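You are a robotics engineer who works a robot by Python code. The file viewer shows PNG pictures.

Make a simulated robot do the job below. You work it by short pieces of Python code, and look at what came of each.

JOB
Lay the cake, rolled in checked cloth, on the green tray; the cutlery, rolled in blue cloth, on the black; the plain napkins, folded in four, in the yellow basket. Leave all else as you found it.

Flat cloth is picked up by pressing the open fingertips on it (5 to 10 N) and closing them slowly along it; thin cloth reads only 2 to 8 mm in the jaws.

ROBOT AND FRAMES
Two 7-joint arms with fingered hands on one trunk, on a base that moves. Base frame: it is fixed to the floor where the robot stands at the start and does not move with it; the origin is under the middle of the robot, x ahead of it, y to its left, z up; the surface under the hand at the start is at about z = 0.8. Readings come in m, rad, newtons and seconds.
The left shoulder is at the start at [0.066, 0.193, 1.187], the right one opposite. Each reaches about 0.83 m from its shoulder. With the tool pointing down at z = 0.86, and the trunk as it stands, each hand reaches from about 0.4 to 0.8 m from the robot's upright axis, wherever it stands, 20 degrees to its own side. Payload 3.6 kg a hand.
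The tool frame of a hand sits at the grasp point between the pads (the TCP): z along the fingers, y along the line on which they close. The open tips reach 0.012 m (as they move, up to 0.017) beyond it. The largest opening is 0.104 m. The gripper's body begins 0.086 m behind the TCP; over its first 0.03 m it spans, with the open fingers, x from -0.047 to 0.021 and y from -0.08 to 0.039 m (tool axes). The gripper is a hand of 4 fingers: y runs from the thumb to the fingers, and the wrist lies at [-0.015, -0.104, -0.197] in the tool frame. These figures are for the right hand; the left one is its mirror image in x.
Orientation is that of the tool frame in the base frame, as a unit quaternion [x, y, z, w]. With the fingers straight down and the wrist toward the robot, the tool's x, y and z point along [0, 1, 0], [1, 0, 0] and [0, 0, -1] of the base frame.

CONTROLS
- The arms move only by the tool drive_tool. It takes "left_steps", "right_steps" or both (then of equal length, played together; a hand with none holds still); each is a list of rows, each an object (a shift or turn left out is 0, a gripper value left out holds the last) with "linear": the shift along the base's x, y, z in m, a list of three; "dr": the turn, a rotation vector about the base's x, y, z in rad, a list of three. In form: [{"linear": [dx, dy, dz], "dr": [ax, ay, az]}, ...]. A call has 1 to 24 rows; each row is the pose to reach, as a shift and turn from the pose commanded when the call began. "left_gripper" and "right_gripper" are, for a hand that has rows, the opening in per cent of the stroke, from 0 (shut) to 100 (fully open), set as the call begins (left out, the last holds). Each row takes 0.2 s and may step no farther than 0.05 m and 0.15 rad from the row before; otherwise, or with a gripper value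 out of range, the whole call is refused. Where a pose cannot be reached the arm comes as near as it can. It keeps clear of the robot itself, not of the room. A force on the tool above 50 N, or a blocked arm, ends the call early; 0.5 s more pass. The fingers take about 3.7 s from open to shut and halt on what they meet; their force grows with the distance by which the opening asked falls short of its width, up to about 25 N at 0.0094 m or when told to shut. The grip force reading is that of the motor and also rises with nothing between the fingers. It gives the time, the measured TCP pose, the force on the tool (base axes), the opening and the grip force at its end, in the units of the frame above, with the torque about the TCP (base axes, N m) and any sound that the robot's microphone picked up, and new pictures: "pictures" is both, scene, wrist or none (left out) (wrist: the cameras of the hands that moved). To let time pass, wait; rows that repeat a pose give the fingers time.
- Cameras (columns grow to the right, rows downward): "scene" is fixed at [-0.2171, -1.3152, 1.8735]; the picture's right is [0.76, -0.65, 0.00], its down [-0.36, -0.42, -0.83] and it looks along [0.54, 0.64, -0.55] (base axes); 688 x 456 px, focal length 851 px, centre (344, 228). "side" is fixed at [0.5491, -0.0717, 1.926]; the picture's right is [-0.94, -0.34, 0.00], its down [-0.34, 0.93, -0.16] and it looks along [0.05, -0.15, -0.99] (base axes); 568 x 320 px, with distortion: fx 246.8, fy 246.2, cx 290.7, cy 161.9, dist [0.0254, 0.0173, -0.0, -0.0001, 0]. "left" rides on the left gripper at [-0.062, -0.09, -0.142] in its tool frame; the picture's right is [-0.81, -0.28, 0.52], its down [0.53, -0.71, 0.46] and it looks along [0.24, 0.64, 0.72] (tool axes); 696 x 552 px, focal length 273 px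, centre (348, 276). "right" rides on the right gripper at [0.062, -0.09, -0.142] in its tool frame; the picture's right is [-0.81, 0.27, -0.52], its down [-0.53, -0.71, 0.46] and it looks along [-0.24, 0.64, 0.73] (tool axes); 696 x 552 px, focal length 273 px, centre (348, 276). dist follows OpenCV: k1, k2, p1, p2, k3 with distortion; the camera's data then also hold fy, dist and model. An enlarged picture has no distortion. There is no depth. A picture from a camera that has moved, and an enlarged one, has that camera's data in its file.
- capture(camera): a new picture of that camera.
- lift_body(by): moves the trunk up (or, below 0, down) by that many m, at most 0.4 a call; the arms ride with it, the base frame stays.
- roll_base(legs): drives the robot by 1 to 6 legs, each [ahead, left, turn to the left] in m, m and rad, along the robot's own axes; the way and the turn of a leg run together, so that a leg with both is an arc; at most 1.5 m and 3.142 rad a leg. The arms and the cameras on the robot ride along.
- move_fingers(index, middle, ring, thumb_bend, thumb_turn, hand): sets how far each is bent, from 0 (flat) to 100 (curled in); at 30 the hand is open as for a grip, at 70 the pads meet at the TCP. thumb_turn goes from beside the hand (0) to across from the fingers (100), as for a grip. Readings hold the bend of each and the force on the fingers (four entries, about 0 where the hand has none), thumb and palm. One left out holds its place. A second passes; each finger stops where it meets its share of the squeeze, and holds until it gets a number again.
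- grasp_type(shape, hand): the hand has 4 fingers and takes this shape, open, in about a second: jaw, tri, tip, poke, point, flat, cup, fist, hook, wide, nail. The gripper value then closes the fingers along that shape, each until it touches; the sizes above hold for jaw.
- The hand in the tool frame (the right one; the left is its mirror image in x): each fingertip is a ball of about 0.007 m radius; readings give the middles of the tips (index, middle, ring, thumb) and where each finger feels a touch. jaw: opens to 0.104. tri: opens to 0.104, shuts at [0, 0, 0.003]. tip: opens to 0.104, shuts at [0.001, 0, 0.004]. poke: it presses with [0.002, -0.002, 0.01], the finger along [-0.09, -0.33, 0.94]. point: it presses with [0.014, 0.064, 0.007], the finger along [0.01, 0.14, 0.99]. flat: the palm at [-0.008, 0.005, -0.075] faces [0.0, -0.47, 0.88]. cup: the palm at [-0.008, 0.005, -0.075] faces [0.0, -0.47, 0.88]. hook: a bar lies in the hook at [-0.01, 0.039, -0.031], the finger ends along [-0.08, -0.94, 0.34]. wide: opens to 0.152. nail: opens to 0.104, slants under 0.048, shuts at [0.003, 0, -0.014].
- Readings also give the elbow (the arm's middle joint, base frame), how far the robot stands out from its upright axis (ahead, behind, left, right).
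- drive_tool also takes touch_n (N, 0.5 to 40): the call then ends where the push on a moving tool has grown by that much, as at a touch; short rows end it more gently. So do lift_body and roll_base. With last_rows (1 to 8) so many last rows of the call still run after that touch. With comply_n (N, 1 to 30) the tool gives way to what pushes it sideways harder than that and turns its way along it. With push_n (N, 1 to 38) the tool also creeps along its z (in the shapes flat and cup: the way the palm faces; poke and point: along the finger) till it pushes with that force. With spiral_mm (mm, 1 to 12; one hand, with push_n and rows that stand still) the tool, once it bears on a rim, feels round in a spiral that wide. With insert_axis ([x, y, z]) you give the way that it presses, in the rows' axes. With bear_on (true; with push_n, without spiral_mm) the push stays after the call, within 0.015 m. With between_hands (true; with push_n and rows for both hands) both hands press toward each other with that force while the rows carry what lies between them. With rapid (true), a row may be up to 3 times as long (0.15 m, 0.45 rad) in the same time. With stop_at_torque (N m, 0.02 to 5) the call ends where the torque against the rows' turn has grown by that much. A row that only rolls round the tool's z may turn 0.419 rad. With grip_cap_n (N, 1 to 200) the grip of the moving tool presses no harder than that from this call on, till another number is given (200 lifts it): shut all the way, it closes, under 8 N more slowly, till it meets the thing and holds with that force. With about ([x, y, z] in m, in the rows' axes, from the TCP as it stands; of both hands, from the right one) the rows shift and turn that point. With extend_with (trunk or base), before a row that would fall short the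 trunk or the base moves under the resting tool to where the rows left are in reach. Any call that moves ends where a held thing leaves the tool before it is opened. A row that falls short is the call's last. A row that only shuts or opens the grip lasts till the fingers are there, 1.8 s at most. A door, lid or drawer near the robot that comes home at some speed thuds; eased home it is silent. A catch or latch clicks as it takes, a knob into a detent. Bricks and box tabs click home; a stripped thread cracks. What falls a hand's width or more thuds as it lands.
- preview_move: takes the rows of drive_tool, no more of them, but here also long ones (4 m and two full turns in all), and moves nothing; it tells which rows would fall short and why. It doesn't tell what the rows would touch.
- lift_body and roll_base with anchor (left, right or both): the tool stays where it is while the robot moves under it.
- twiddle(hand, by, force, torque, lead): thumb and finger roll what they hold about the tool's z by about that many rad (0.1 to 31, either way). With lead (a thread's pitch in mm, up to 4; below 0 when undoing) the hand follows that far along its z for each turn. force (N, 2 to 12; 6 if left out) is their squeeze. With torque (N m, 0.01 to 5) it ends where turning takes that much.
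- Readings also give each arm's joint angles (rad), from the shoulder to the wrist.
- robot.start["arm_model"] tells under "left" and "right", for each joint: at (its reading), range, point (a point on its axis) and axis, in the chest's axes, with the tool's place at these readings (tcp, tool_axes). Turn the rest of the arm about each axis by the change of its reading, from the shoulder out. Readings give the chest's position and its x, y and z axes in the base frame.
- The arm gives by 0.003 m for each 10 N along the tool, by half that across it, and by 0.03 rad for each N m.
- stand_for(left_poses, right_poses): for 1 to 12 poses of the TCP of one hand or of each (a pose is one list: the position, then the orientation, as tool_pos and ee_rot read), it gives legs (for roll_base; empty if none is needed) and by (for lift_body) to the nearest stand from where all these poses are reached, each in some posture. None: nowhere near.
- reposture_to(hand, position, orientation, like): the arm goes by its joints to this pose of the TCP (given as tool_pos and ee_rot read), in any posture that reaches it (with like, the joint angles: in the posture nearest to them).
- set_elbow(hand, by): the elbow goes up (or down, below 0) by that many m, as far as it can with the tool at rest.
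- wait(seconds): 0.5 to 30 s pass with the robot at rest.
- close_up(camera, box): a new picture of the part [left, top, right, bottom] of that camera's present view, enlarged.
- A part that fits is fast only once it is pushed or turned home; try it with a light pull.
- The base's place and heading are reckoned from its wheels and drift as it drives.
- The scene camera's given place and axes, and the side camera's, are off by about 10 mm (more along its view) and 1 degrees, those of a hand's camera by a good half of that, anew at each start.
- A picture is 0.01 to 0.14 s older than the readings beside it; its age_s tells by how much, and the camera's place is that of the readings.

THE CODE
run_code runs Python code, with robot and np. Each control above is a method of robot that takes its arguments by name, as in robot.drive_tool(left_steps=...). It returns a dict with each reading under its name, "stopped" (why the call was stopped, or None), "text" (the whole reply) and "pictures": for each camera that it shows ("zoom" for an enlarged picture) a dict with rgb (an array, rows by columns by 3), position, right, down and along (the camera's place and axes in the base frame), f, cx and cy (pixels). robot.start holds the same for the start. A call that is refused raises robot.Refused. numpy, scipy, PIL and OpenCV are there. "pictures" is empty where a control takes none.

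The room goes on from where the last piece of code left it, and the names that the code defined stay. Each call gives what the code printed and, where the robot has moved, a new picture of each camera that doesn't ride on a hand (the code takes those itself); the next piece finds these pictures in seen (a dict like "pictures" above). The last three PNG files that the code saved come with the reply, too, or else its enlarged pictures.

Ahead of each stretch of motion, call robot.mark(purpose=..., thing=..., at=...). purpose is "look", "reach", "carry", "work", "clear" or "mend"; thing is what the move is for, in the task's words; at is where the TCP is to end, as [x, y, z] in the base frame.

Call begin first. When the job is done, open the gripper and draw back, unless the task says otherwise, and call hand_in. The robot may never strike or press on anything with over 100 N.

Request:
begin()

```text
The code runs in /workdir/runs/start0.
clock: 0.0
left_tool_pos: [0.5803, 0.0403, 1.0459]
left_ee_rot: [0.707, 0.707, 0.0, 0.0]
left_wrist_force: [0.0, 0.0, 0.0]
left_ft_torque: [0.0, 0.0, 0.0]
left_opening: 0.1038
left_finger_force: 0.1
left_shape: jaw
left_bend: [30.0, 30.0, 30.0, 30.0, 97.0]
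left_finger forces: [0.0, 0.0, 0.1, 0.0, 0.0, 0.0]
left_fingertips: [[-0.0062, 0.0583, 0.0029], [0.0109, 0.0592, 0.0037], [0.0283, 0.06, 0.0005], [0.0006, -0.0584, 0.0021]]
left_joint angles: [1.789, 0.41, -1.068, 1.721, 0.785, -1.71, 1.04]
left_elbow: [0.357, 0.293, 1.129]
right_tool_pos: [0.3176, -0.3671, 0.9535]
right_ee_rot: [0.707, 0.707, 0.001, -0.001]
right_wrist_force: [0.0, 0.0, 0.0]
right_ft_torque: [0.0, 0.0, 0.0]
right_opening: 0.1038
right_finger_force: 0.0
right_shape: jaw
right_bend: [30.0, 30.0, 30.0, 30.0, 97.0]
right_finger forces: [0.0, 0.1, 0.0, 0.1, 0.1, 0.1]
right_fingertips: [[0.0069, 0.0584, 0.0026], [-0.0107, 0.0588, 0.0042], [-0.028, 0.059, -0.0006], [-0.0004, -0.059, 0.0021]]
right_joint angles: [0.775, 2.253, -0.955, 2.51, 0.508, -0.33, 1.466]
right_elbow: [0.027, -0.45, 1.362]
trunk travel left (down, up): [-0.42, 0.116]
robot x, y, heading: [0.0004, 0.0008, -0.003]
stands out: [0.66, 0.26, 0.36, 0.52]
chest position: [0.0483, -0.0, 1.1964]
chest axes: [[0.8948, 0.0, -0.4465], [0.0, 1.0, 0.0], [0.4465, 0.0, 0.8948]]
at 0 s; pictures: scene, side
```

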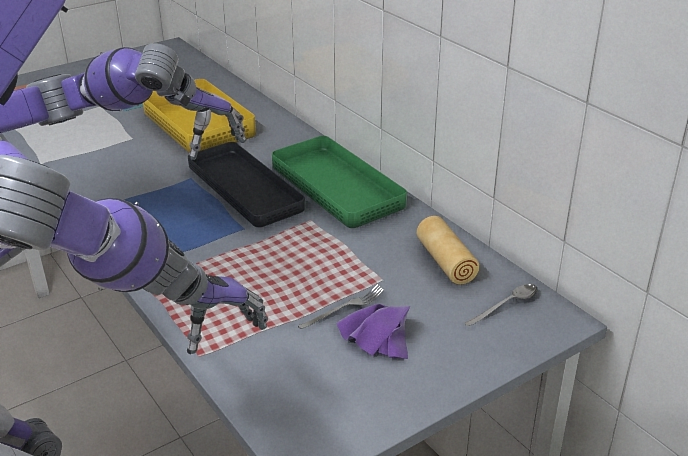

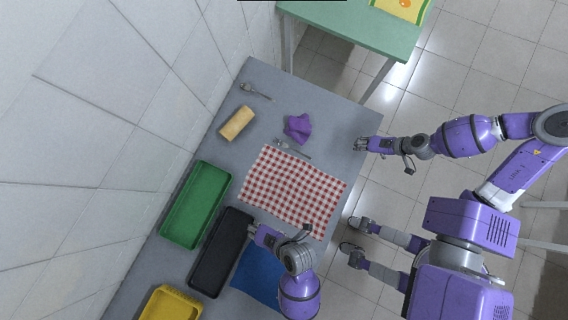

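```python
from PIL import Image
import numpy as np
print(robot.start.keys())
print({k:(v if k!='rgb' else v.shape) for k,v in robot.start['pictures']['scene'].items()})
print({k:(v if k!='rgb' else v.shape) for k,v in robot.start['pictures']['side'].items()})
def save(p,name,scale=1):
    im=Image.fromarray(np.asarray(p['rgb']).astype(np.uint8))
    if scale!=1: im=im.resize((int(im.width*scale),int(im.height*scale)),Image.LANCZOS)
    im.save(name)
r=robot.close_up(camera='scene',box=[0,30,344,258]); save(r['pictures']['zoom'],'z1.png'); print(r['pictures']['zoom']['rgb'].shape)
r=robot.close_up(camera='scene',box=[270,180,614,408]); save(r['pictures']['zoom'],'z2.png')
r=robot.close_up(camera='side',box=[100,40,400,320]); save(r['pictures']['zoom'],'z3.png'); print(r['pictures']['zoom']['rgb'].shape)
```

```text
dict_keys(['stopped', 'text', 'clock', 'left_tool_pos', 'left_ee_rot', 'left_wrist_force', 'left_ft_torque', 'left_opening', 'left_finger_force', 'left_shape', 'left_bend', 'left_finger forces', 'left_fingertips', 'left_joint angles', 'left_elbow', 'right_tool_pos', 'right_ee_rot', 'right_wrist_force', 'right_ft_torque', 'right_opening', 'right_finger_force', 'right_shape', 'right_bend', 'right_finger forces', 'right_fingertips', 'right_joint angles', 'right_elbow', 'trunk travel left (down, up)', 'robot x, y, heading', 'stands out', 'chest position', 'chest axes', 'pictures', 'arm_model'])
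{'position': array([-0.2171, -1.3152,  1.8735]), 'right': array([ 0.7642, -0.645 ,  0.    ]), 'down': array([-0.3561, -0.4219, -0.8338]), 'along': array([ 0.5378,  0.6371, -0.5521]), 'f': 850.9, 'cx': 344.0, 'cy': 228.0, 'age_s': 0.124, 'rgb': (456, 688, 3)}
{'position': array([ 0.5491, -0.0717,  1.926 ]), 'right': array([-0.9387, -0.3449,  0.    ]), 'down': array([-0.3405,  0.9268, -0.1585]), 'along': array([ 0.0547, -0.1488, -0.9874]), 'f': 246.8, 'cx': 290.7, 'cy': 161.9, 'fy': 246.2, 'dist': array([ 0.0254,  0.0173, -0.    , -0.0001,  0.    ]), 'model': 'radial', 'age_s': 0.105, 'rgb': (320, 568, 3)}
(456, 688, 3)
(319, 568, 3)
at 0 s; pictures: z1.png, z2.png, z3.png
```

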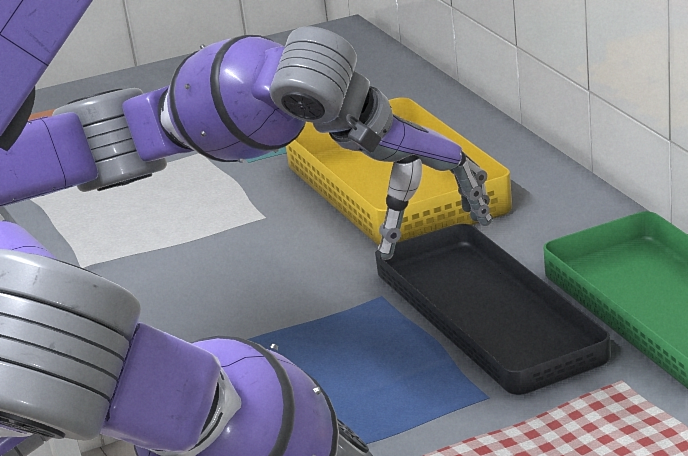

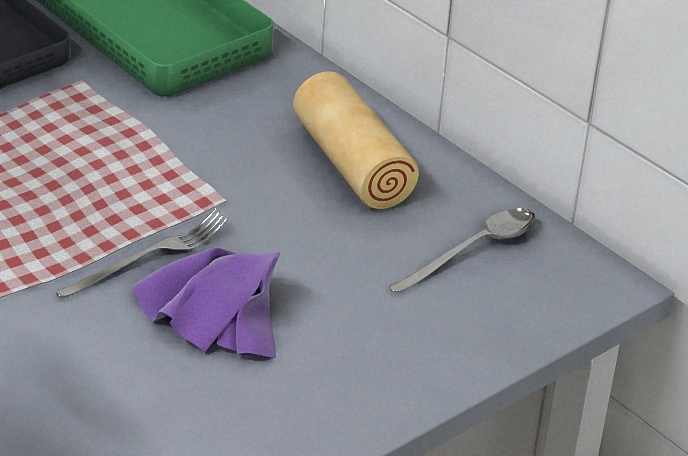

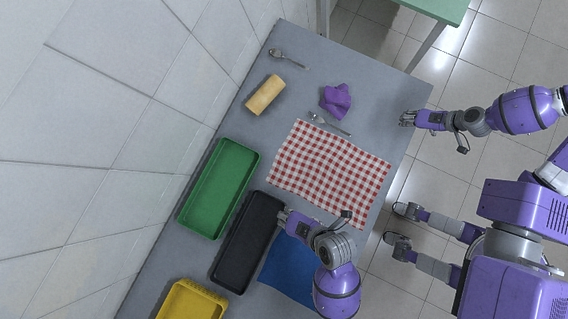

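```python
r=robot.capture(camera='left'); pl=r['pictures']['left']; save(pl,'z1.png',1.5); print({k:(v if k!='rgb' else v.shape) for k,v in pl.items()})
r=robot.capture(camera='right'); pr=r['pictures']['right']; save(pr,'z2.png',1.5)
r=robot.close_up(camera='scene',box=[0,60,172,174]); save(r['pictures']['zoom'],'z3.png')
print(robot.start['arm_model'])
```

```text
{'position': array([ 0.4903, -0.022 ,  1.1881]), 'right': array([-0.2757, -0.8106, -0.5167]), 'down': array([-0.7129,  0.533 , -0.4557]), 'along': array([ 0.6448,  0.2428, -0.7248]), 'f': 273.4, 'cx': 348.0, 'cy': 276.0, 'age_s': 0.114, 'rgb': (552, 696, 3)}
{'left': {'at': [1.78844, 0.40963, -1.06744, 1.72177, 0.78575, -1.7099, 1.04091], 'range': [[-1.15192, 2.96706], [-0.40143, 2.56563], [-2.56563, 2.56563], [0.03491, 2.51327], [-2.86234, 2.86234], [-2.00713, 2.00713], [-3.00197, 3.00197]], 'point': [[0.02, 0.1246, 0.0], [0.02, 0.1926, 0.0], [0.1038, 0.2299, 0.0185], [0.3063, 0.2934, 0.0777], [0.3423, 0.2227, 0.1329], [0.3617, 0.0554, 0.2328], [0.4109, 0.0554, 0.2083]], 'axis': [[0.0, -1.0, 0.0], [-0.216, 0.0, 0.9764], [-0.8956, -0.3983, -0.1981], [0.3768, -0.4424, -0.8138], [-0.0991, 0.8542, -0.5103], [-0.3851, -0.5058, -0.7719], [-0.895, 0.0004, 0.4461]], 'slides': [False, False, False, False, False, False, False], 'tcp': [0.5432, 0.0403, 0.1029], 'tool_axes': [[0.0001, 1.0, -0.0007], [0.8949, 0.0002, 0.4462], [0.4462, -0.0007, -0.8949]]}, 'right': {'at': [0.7758, 2.25305, -0.95504, 2.51013, 0.50719, -0.32917, 1.4666], 'range': [[-1.15192, 2.96706], [-0.40143, 2.56563], [-2.56563, 2.56563], [0.03491, 2.51327], [-2.86234, 2.86234], [-2.00713, 2.00713], [-3.00197, 3.00197]], 'point': [[0.02, -0.1246, 0.0], [0.02, -0.1926, 0.0], [-0.0213, -0.2653, 0.0421], [-0.0928, -0.4498, 0.1391], [-0.0008, -0.4455, 0.1096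], [0.1679, -0.3823, 0.0329], [0.2171, -0.3823, 0.0083]], 'axis': [[0.0, -1.0, 0.0], [-0.7139, 0.0, -0.7002], [-0.4416, -0.7761, 0.4502], [0.2689, 0.3642, 0.8917], [0.8617, 0.3226, -0.3916], [0.444, -0.106, 0.8897], [0.8948, 0.0013, -0.4464]], 'slides': [False, False, False, False, False, False, False], 'tcp': [0.3494, -0.367, -0.097], 'tool_axes': [[-0.0003, 1.0, 0.0023], [0.895, -0.0008, 0.446], [0.446, 0.0022, -0.895]]}}
at 0 s; pictures: z1.png, z2.png, z3.png
```

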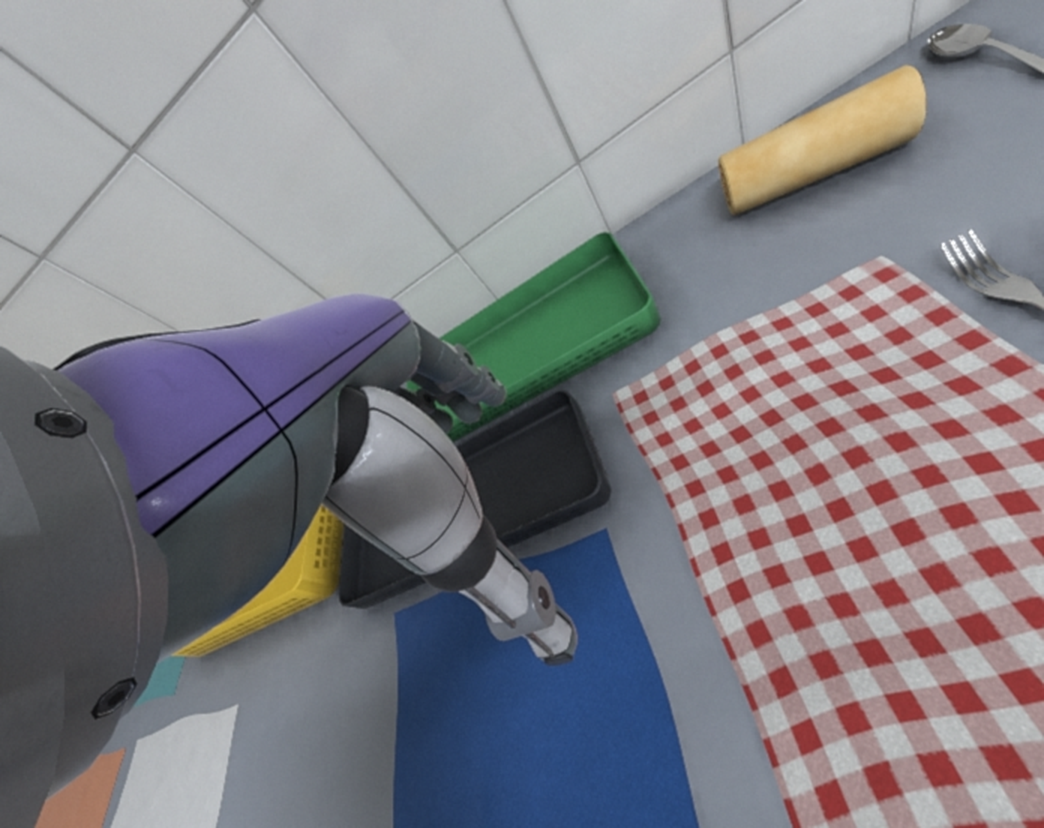

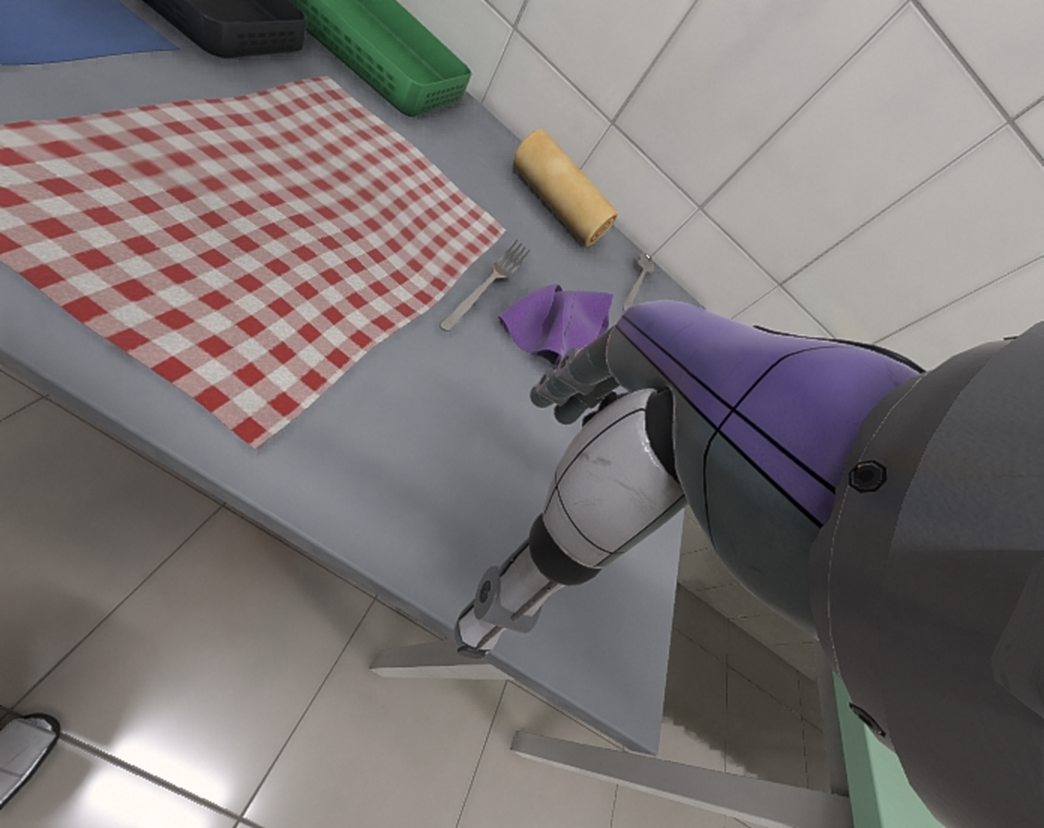

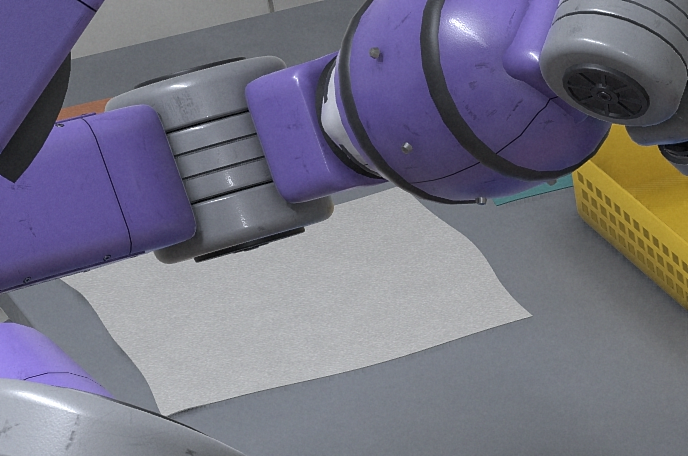

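```python
import cv2
from scipy.spatial.transform import Rotation as R
def proj(p,P):
    P=np.asarray(P,float); d=P-p['position']
    x=d@p['right']; y=d@p['down']; z=d@p['along']
    xn=x/z; yn=y/z
    if 'dist' in p and p['dist'] is not None:
        k1,k2,p1,p2,k3=p['dist']; r2=xn**2+yn**2
        s=1+k1*r2+k2*r2**2+k3*r2**3
        xn,yn=xn*s+2*p1*xn*yn+p2*(r2+2*xn**2), yn*s+p1*(r2+2*yn**2)+2*p2*xn*yn
    return np.stack([p['cx']+p['f']*xn,p['cy']+p.get('fy',p['f'])*yn],-1),z
def ray(p,u,v):
    xn=(u-p['cx'])/p['f']; yn=(v-p['cy'])/p.get('fy',p['f'])
    if 'dist' in p and p['dist'] is not None:
        q=cv2.undistortPoints(np.array([[[xn,yn]]],float),np.eye(3),np.array(p['dist'],float))[0,0]; xn,yn=q
    d=p['along']+xn*p['right']+yn*p['down']; return d/np.linalg.norm(d)
def hit(p,u,v,z=0.8):
    d=ray(p,u,v); t=(z-p['position'][2])/d[2]; return p['position']+t*d
def tri(obs):
    A=np.zeros((3,3)); b=np.zeros(3)
    for p,u,v in obs:
        d=ray(p,u,v); M=np.eye(3)-np.outer(d,d); A+=M; b+=M@p['position']
    X=np.linalg.solve(A,b)
    return X,[float(np.linalg.norm(np.cross(ray(p,u,v),X-p['position']))) for p,u,v in obs]
def topdown(p,xr,yr,z=0.8,res=0.001,grid=0.05,name=None):
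    # up = +x, left = +y
    xs=np.arange(xr[1],xr[0],-res); ys=np.arange(yr[1],yr[0],-res)
    X,Y=np.meshgrid(xs,ys,indexing='ij')
    P=np.stack([X,Y,np.full_like(X,z)],-1)
    uv,zz=proj(p,P); uv[zz<0.02]=-1000
    im=cv2.remap(np.ascontiguousarray(p['rgb']).astype(np.uint8),(uv[...,0]-0.5).astype(np.float32),(uv[...,1]-0.5).astype(np.float32),cv2.INTER_CUBIC)
    if grid:
        ov=im.copy()
        for x in np.arange(np.ceil(xr[0]/grid)*grid,xr[1],grid):
            i=int(round((xr[1]-x)/res)); cv2.line(ov,(0,i),(im.shape[1],i),(255,255,0),1)
        for y in np.arange(np.ceil(yr[0]/grid)*grid,yr[1],grid):
            j=int(round((yr[1]-y)/res)); cv2.line(ov,(j,0),(j,im.shape[0]),(255,255,0),1)
        im=cv2.addWeighted(ov,0.3,im,0.7,0)
        for x in np.arange(np.ceil(xr[0]/grid)*grid,xr[1],grid):
            i=int(round((xr[1]-x)/res)); cv2.putText(im,'%.2f'%x,(2,i-2),cv2.FONT_HERSHEY_SIMPLEX,0.38,(255,255,0),1)
        for y in np.arange(np.ceil(yr[0]/grid)*grid,yr[1],grid):
            j=int(round((yr[1]-y)/res)); cv2.putText(im,'%.2f'%y,(j+1,12),cv2.FONT_HERSHEY_SIMPLEX,0.38,(255,255,0),1)
    if name: Image.fromarray(im).save(name)
    return im
S0=robot.start['pictures']['scene']; D0=robot.start['pictures']['side']
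topdown(S0,(0.15,1.05),(-0.75,1.45),res=0.0015,grid=0.1,name='z1.png')
topdown(D0,(0.15,1.05),(-0.75,0.75),res=0.0015,grid=0.1,name='z2.png')
topdown(pl,(0.15,1.05),(-0.75,1.45),res=0.0015,grid=0.1,name='z3.png')
```

```text
at 0 s; pictures: z1.png, z2.png, z3.png
```

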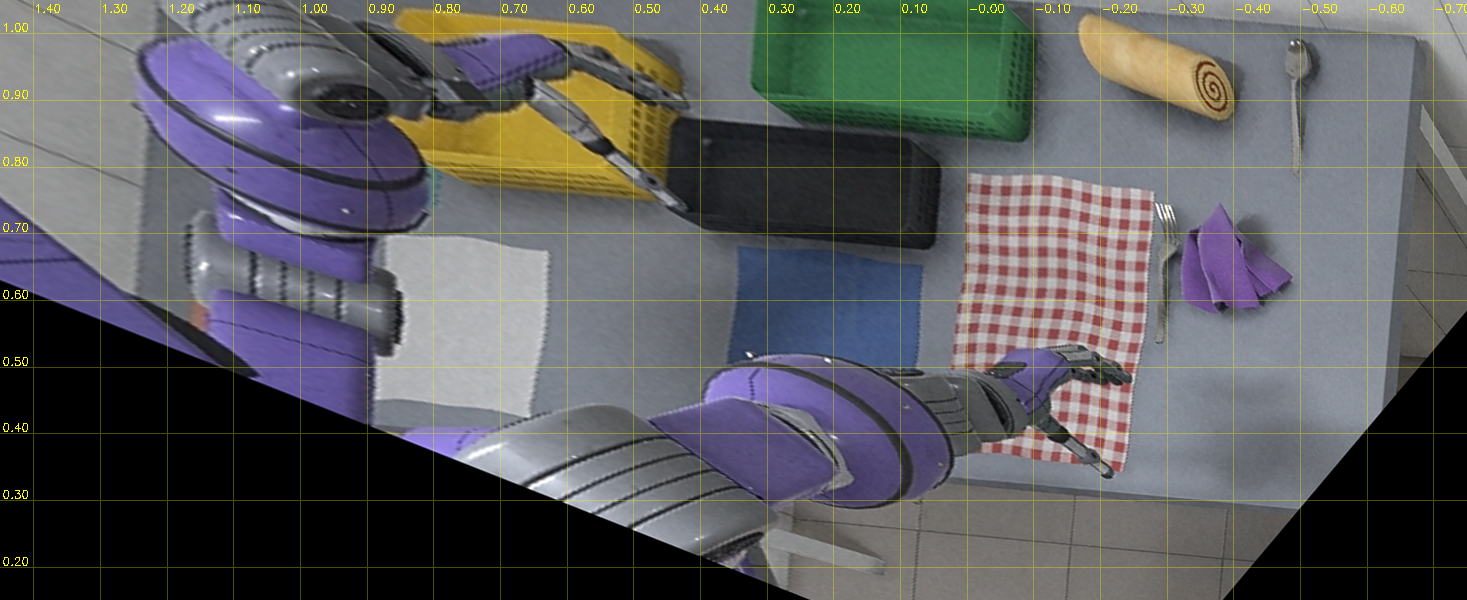

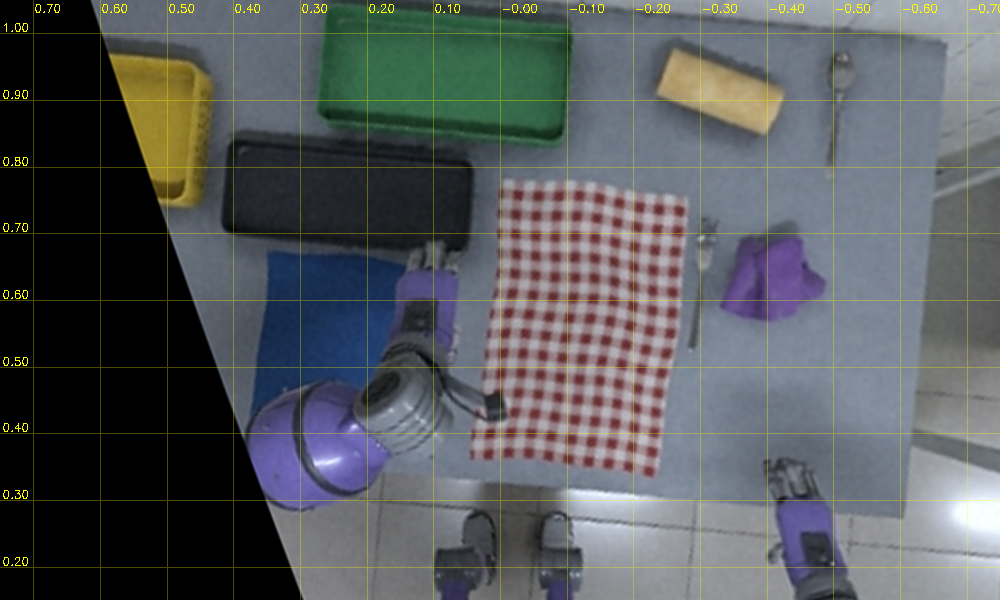

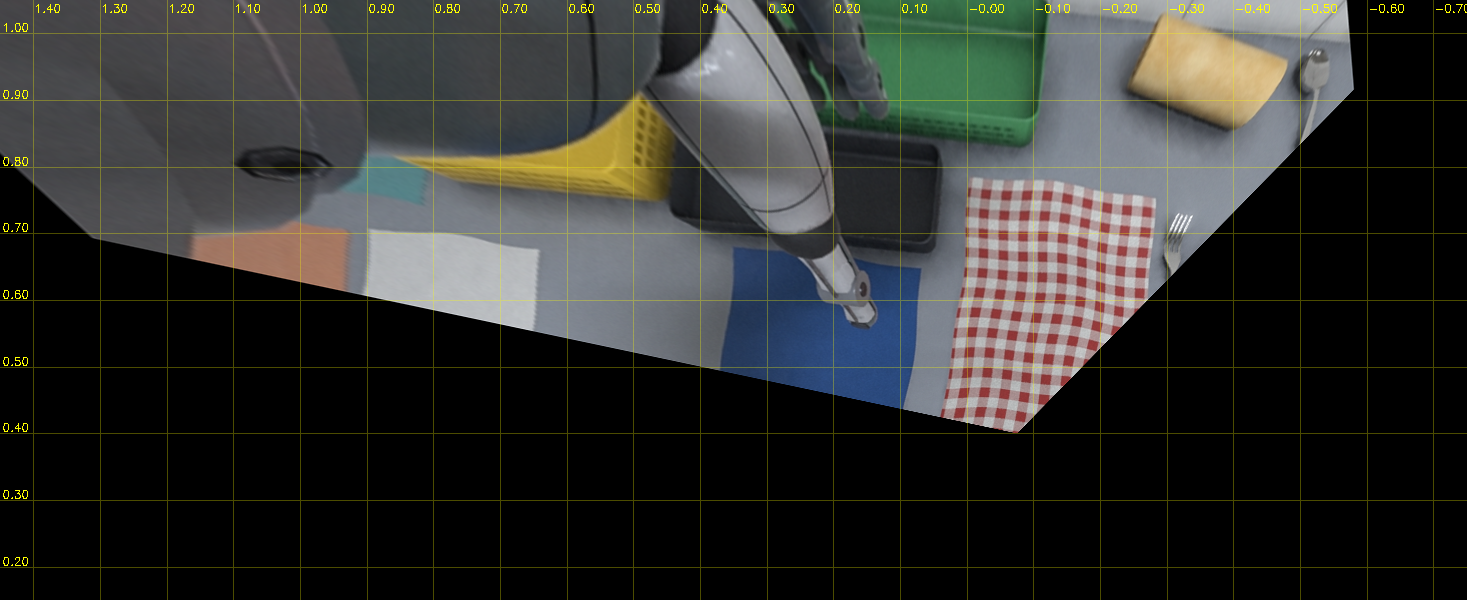

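```python
r=robot.close_up(camera='scene',box=[295,275,425,361]); save(r['pictures']['zoom'],'z1.png',1.5); Zp=r['pictures']['zoom']
r=robot.close_up(camera='left',box=[0,400,190,552]); save(r['pictures']['zoom'],'z2.png',1.3)
r=robot.close_up(camera='side',box=[205,75,325,165]); save(r['pictures']['zoom'],'z3.png',2); Zs=r['pictures']['zoom']
def quat(yaw=0,pitch=0,roll=0):
    # fingers down, wrist toward the robot; then pitch about base y (positive: fingers point back toward robot), roll about x, yaw about z
    B=R.from_matrix(np.array([[0,1,0],[1,0,0],[0,0,-1]]).T)
    return (R.from_euler('z',yaw,degrees=True)*R.from_euler('x',roll,degrees=True)*R.from_euler('y',pitch,degrees=True)*B)
for pos,yaw,pitch in [((0.91,-0.33,0.83),-20,0),((0.91,-0.33,0.83),-20,-25),((0.93,0.08,0.84),-4,0),((0.93,0.08,0.84),-4,-25),((0.85,-0.5,0.81),90,0),((0.85,-0.5,0.81),-90,0)]:
    r=robot.stand_for(right_poses=[list(pos)+list(quat(yaw,pitch).as_quat())])
    print(pos,yaw,pitch,r['text'])
```

```text
(0.91, -0.33, 0.83) -20 0 legs: [[0.3, 0.0, 0.0]]
by: 0.0
(0.91, -0.33, 0.83) -20 -25 legs: [[0.225, 0.0, 0.0]]
by: -0.1
(0.93, 0.08, 0.84) -4 0 legs: [[0.3, 0.15, 0.0]]
by: -0.1
(0.93, 0.08, 0.84) -4 -25 legs: [[0.3, 0.075, 0.0]]
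by: 0.0
(0.85, -0.5, 0.81) 90 0 legs: [[0.3, -0.225, 0.0], [0.0, 0.0, 0.262]]
by: 0.0
(0.85, -0.5, 0.81) -90 0 legs: [[0.3, -0.075, 0.0]]
by: -0.1
at 0 s; pictures: scene, side, z1.png, z2.png, z3.png
```

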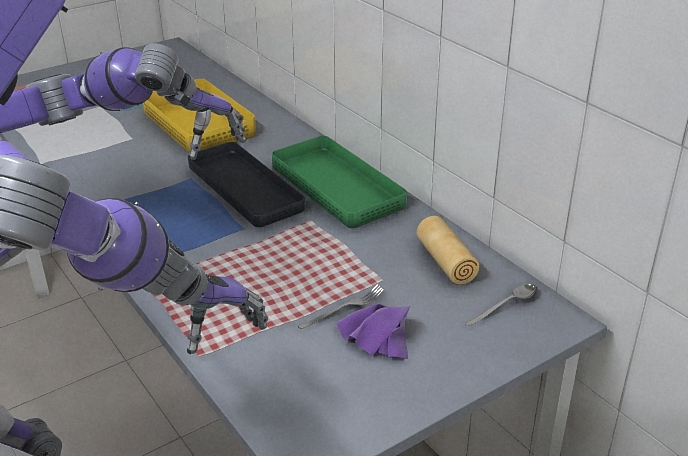

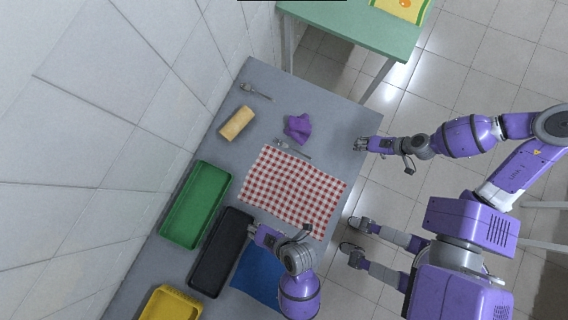

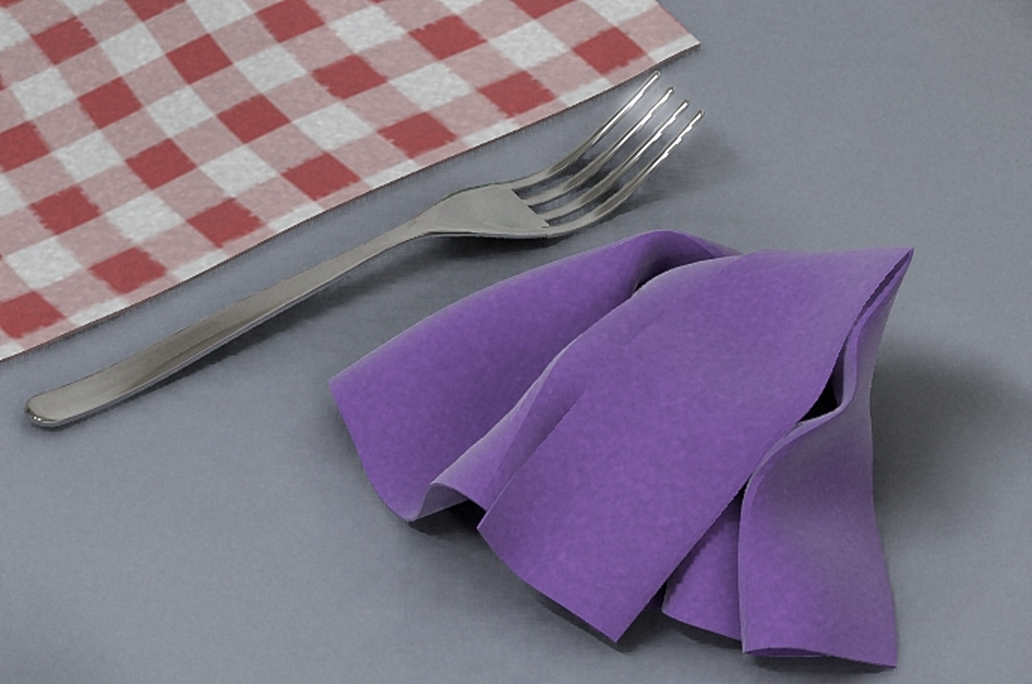

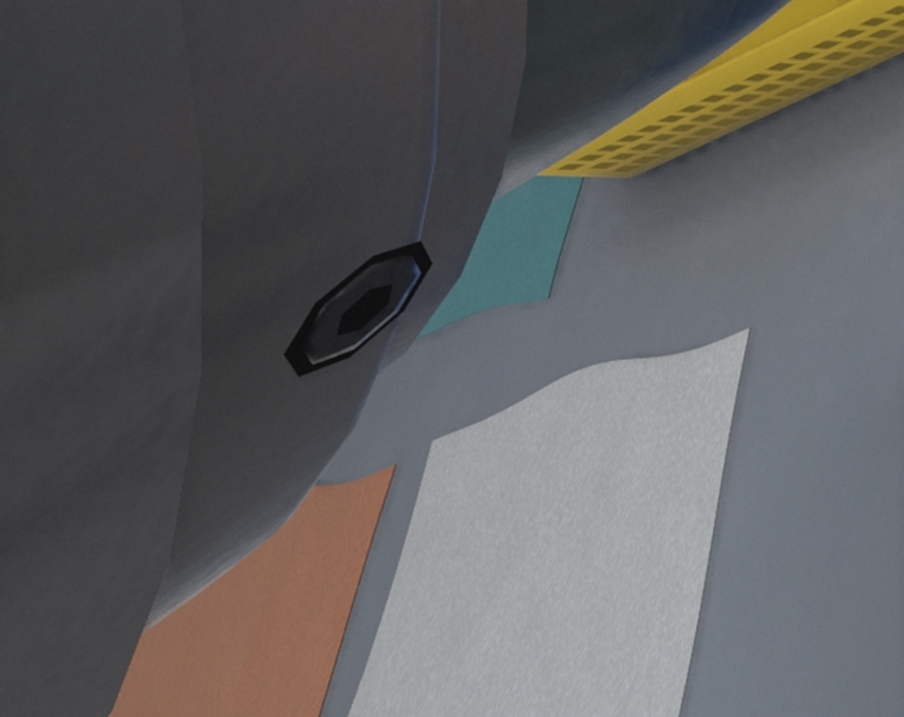

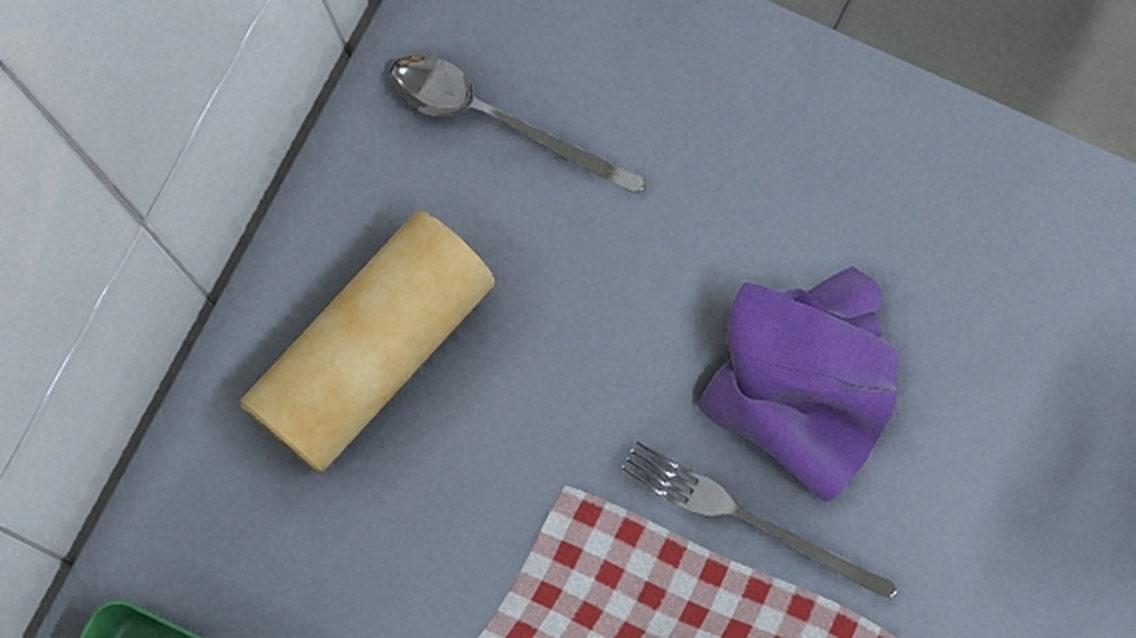

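```python
r=robot.close_up(camera='side',box=[300,170,568,320]); save(r['pictures']['zoom'],'z1.png',2); Zb=r['pictures']['zoom']
r=robot.close_up(camera='side',box=[270,0,460,107]); save(r['pictures']['zoom'],'z2.png',1.5)
r=robot.close_up(camera='scene',box=[0,230,340,456]); save(r['pictures']['zoom'],'z3.png',1.3)
print({k:(v if k!='rgb' else v.shape) for k,v in Zb.items()})
```

```text
{'position': array([ 0.5491, -0.0717,  1.926 ]), 'right': array([-0.9387, -0.3449,  0.    ]), 'down': array([-0.3405,  0.9268, -0.1585]), 'along': array([ 0.0547, -0.1488, -0.9874]), 'f': 529.5, 'cx': -9.0, 'cy': -16.7, 'age_s': 0.105, 'rgb': (319, 568, 3)}
at 0 s; pictures: z1.png, z2.png, z3.png
```

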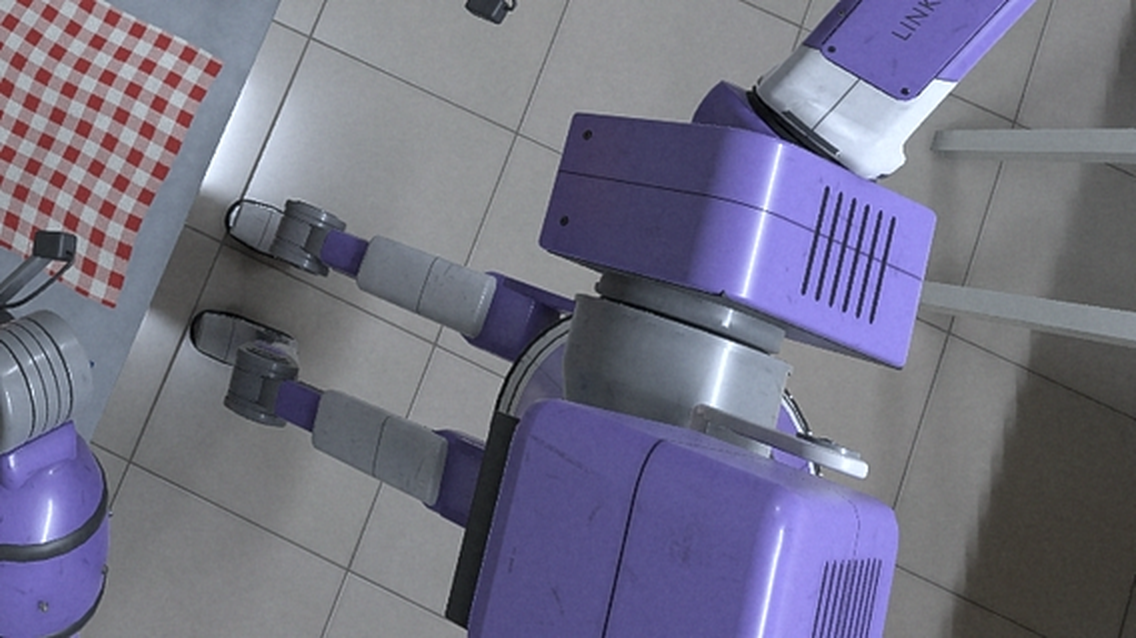

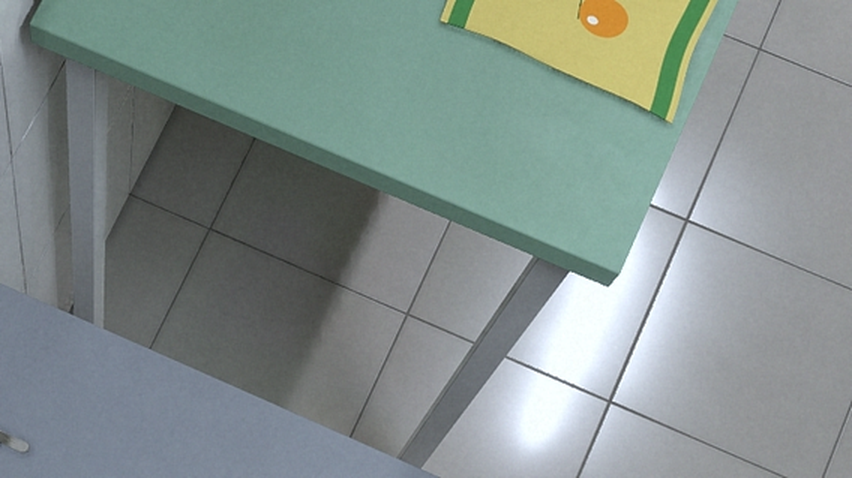

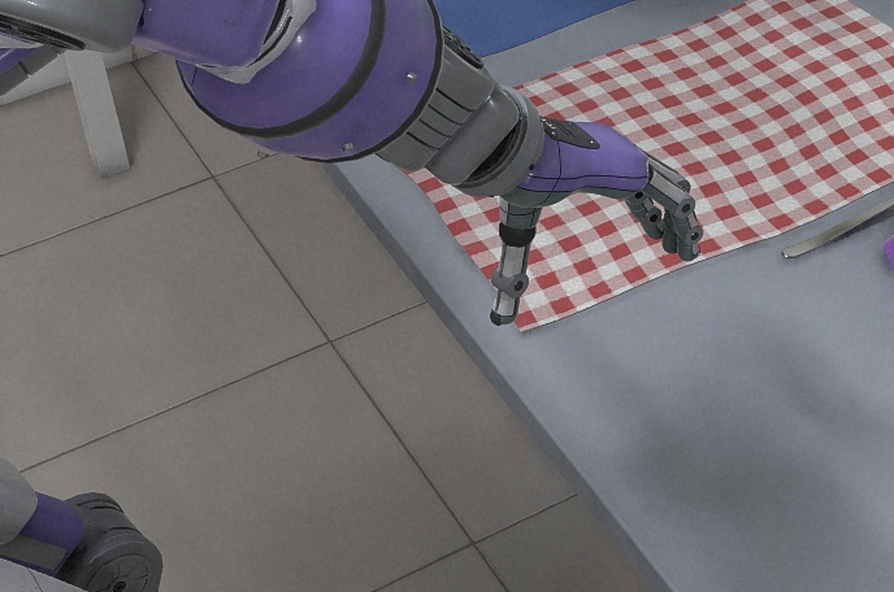

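```python
def zoom_at(cam,base,P,half):
    # enlarged picture round the world point P; half = half width in px of the plain picture
    uv,_=proj(base,np.array(P,float)); H,W=base['rgb'].shape[:2]
    hw=half; hh=half*H/W
    u=min(max(uv[0],hw),W-hw); v=min(max(uv[1],hh),H-hh)
    return robot.close_up(camera=cam,box=[float(u-hw),float(v-hh),float(u+hw),float(v+hh)])['pictures']['zoom']
def tips_world(r,h):
    Rm=R.from_quat(r[h+'_ee_rot']); return np.array(r[h+'_tool_pos'])+Rm.apply(np.array(r[h+'_fingertips']))
def draw(p,pts,scale=1,col=(255,0,0),rad=None):
    im=np.ascontiguousarray(p['rgb']).astype(np.uint8)
    im=cv2.resize(im,None,fx=scale,fy=scale,interpolation=cv2.INTER_CUBIC)
    for P in pts:
        uv,z=proj(p,np.array(P,float)); 
        if z<=0: continue
        rr=2 if rad is None else int(round(rad*p['f']/z*scale))
        cv2.circle(im,(int(round(uv[0]*scale)),int(round(uv[1]*scale))),rr,col,1)
    return im
st=robot.start
TL=tips_world(st,'left'); TR=tips_world(st,'right')
ims=[]
Z={}
for cam,base,half in (('scene',S0,58),('side',D0,48)):
    for h,T in (('L',TL),('R',TR)):
        Z[cam+h]=zoom_at(cam,base,(T[0]+T[3])/2,half)
a=np.hstack([draw(Z['sceneL'],TL,1,rad=0.007),draw(Z['sceneR'],TR,1,rad=0.007)]); Image.fromarray(a).save('z1.png')
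a=np.hstack([draw(Z['sideL'],TL,1.3,rad=0.007),draw(Z['sideR'],TR,1.3,rad=0.007)]); Image.fromarray(a).save('z2.png')
a=np.hstack([draw(pl,TL,1,rad=0.007),draw(pr,TR,1,rad=0.007)]); Image.fromarray(a).save('z3.png')
print(hit(S0,42,296,0))
```

```text
[0.50389826 1.20498916 0.        ]
at 0 s; pictures: z1.png, z2.png, z3.png
```

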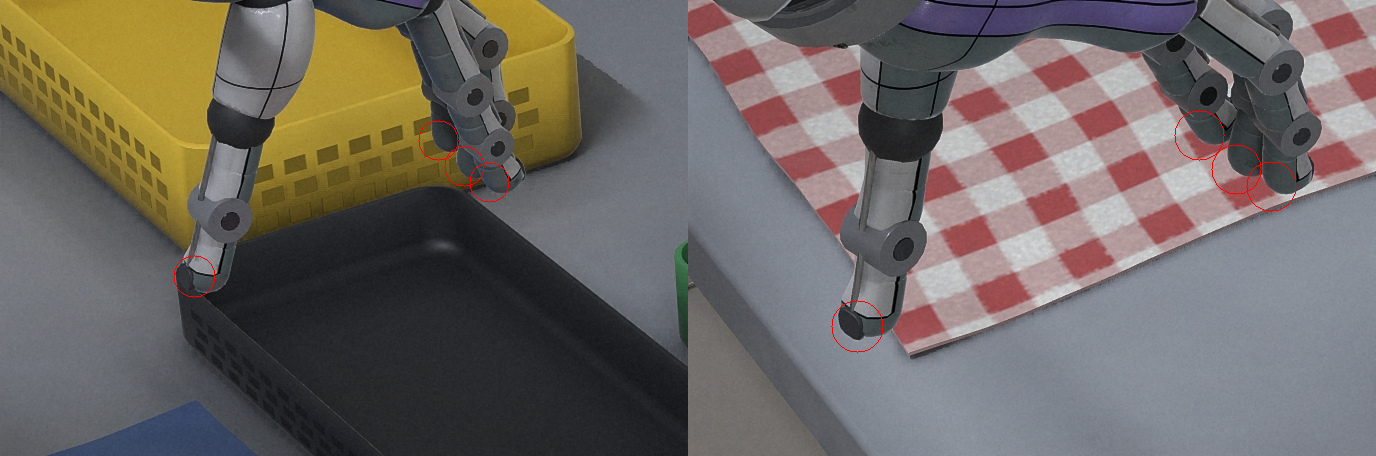

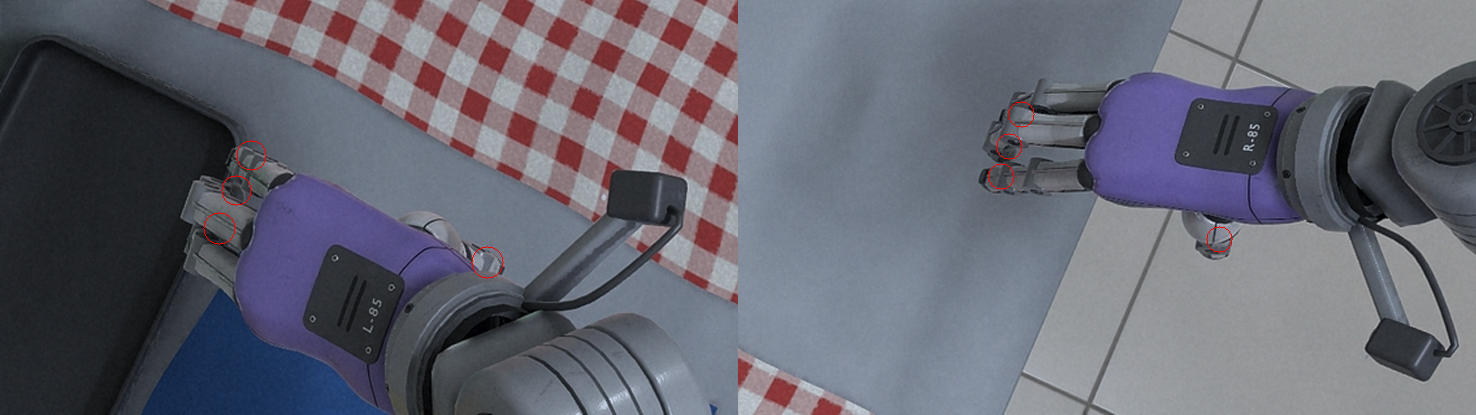

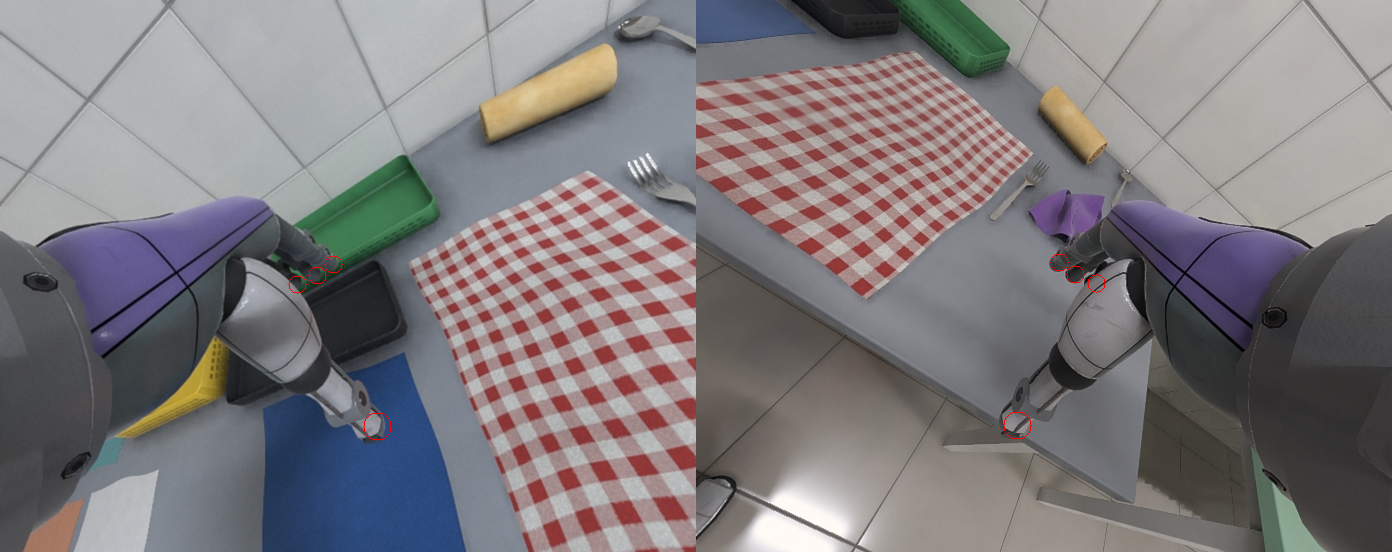

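```python
from scipy.optimize import least_squares
ZsC=zoom_at('side',D0,(0.56,-0.12,0.8),110); ZcC=zoom_at('scene',S0,(0.6,-0.12,0.8),130)
def patch(p,c,half=0.03,res=0.0005,z=0.8):
    im=topdown(p,(c[0]-half,c[0]+half-1e-9),(c[1]-half,c[1]+half-1e-9),z=z,res=res,grid=0)
    return im
def feat(im):
    f=im.astype(np.float32); g=f[...,1]/(f.sum(-1)+30)*300+0.3*f.mean(-1); return cv2.GaussianBlur(g,(0,0),1.5)
def match(pa,pb,c,half=0.03,srch=0.013,res=0.0005,z=0.8,off=(0,0)):
    a=feat(patch(pa,c,half,res,z)); b=feat(patch(pb,(c[0]+off[0],c[1]+off[1]),half+srch,res,z))
    m=cv2.matchTemplate(b,a,cv2.TM_CCOEFF_NORMED); _,mx,_,loc=cv2.minMaxLoc(m)
    n=(m.shape[0]-1)/2
    return np.array([c[0]+off[0]-(loc[1]-n)*res,c[1]+off[1]-(loc[0]-n)*res,z]),mx
obs=[]  # (point id, cam key, picture, u, v)
pts0=[]
for x in (0.37,0.45,0.53,0.61,0.68,0.75):
    for y in (-0.25,-0.17,-0.09,-0.01):
        c=(x,y+(0.75-x)*0.08); k=len(pts0); pts0.append(c)
        uv,_=proj(ZsC,np.array([*c,0.8])); obs.append((k,'side',ZsC,*uv))
        s=''
        for key,p in (('scene',ZcC),('left',pl),('right',pr)):
            q,mx=match(ZsC,p,c)
            if mx>0.85:
                uv,_=proj(p,q); obs.append((k,key,p,*uv)); s+=' %s %s %.2f'%(key,np.round((q[:2]-c)*1000,1),mx)
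        print(np.round(c,3),s)
```

```text
[ 0.37 -0.22]  scene [ 7.5 -1. ] 0.87 right [ 0.  -6.5] 0.99
[ 0.37 -0.14]  right [ 0.5 -8. ] 0.97
[ 0.37 -0.06] 
[0.37 0.02] 
[ 0.45  -0.226]  right [-1.5 -7. ] 0.98
[ 0.45  -0.146]  right [-1.5 -9. ] 0.99
[ 0.45  -0.066]  left [0.  1.5] 1.00 right [ -1.  -10.5] 0.99
[0.45  0.014] 
[ 0.53  -0.232]  scene [7.5 0. ] 0.96 right [-3.  -7.5] 0.98
[ 0.53  -0.152]  left [-0.5  1. ] 0.94 right [-3. -9.] 0.98
[ 0.53  -0.072]  left [0.  0.5] 1.00 right [ -3. -11.] 0.98
[0.53  0.008]  scene [ 7. -2.] 0.98 left [1.  0.5] 0.99 right [ -2.5 -12.5] 0.97
[ 0.61  -0.239]  scene [ 7.5 -0.5] 0.99 right [-5. -8.] 0.98
[ 0.61  -0.159]  scene [ 7. -1.] 0.99 left [-0.5  0. ] 1.00 right [ -5. -10.] 0.98
[ 0.61  -0.079]  scene [ 7.  -1.5] 0.99 left [ 0.5 -0.5] 0.99 right [ -4.5 -12. ] 0.98
[0.61  0.001]  scene [ 7.5 -1.5] 0.97 left [1. 0.] 0.99 right [ -4. -13.] 0.96
[ 0.68  -0.244]  scene [7.5 0. ] 0.99 left [-1.5 -0.5] 1.00 right [-6.5 -8.5] 0.97
[ 0.68  -0.164]  scene [ 7.5 -0.5] 0.99 left [-0.5 -1. ] 0.99 right [ -6.5 -10.5] 0.97
[ 0.68  -0.084]  scene [ 7.5 -1. ] 0.99 left [ 0. -1.] 0.99 right [ -6.5 -12. ] 0.98
[ 0.68  -0.004]  scene [ 7.5 -1.5] 0.96 left [ 1. -1.] 0.99 right [ -6.5 -13. ] 0.91
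[ 0.75 -0.25]  scene [8.5 1. ] 0.97 left [-1.5 -1.5] 0.99 right [-7.  -8.5] 0.95
[ 0.75 -0.17]  scene [ 7.5 -0.5] 0.99 left [-1.  -1.5] 0.99 right [ -8. -11.] 0.97
[ 0.75 -0.09]  scene [ 7.5 -1. ] 0.99 left [ 0.  -1.5] 0.99 right [ -8.  -12.5] 0.98
[ 0.75 -0.01]  scene [ 7.5 -1. ] 0.96 left [ 1.  -1.5] 0.98 right [ -8. -13.] 0.88
at 0 s; pictures: 025_zoom.png, 026_zoom.png
```

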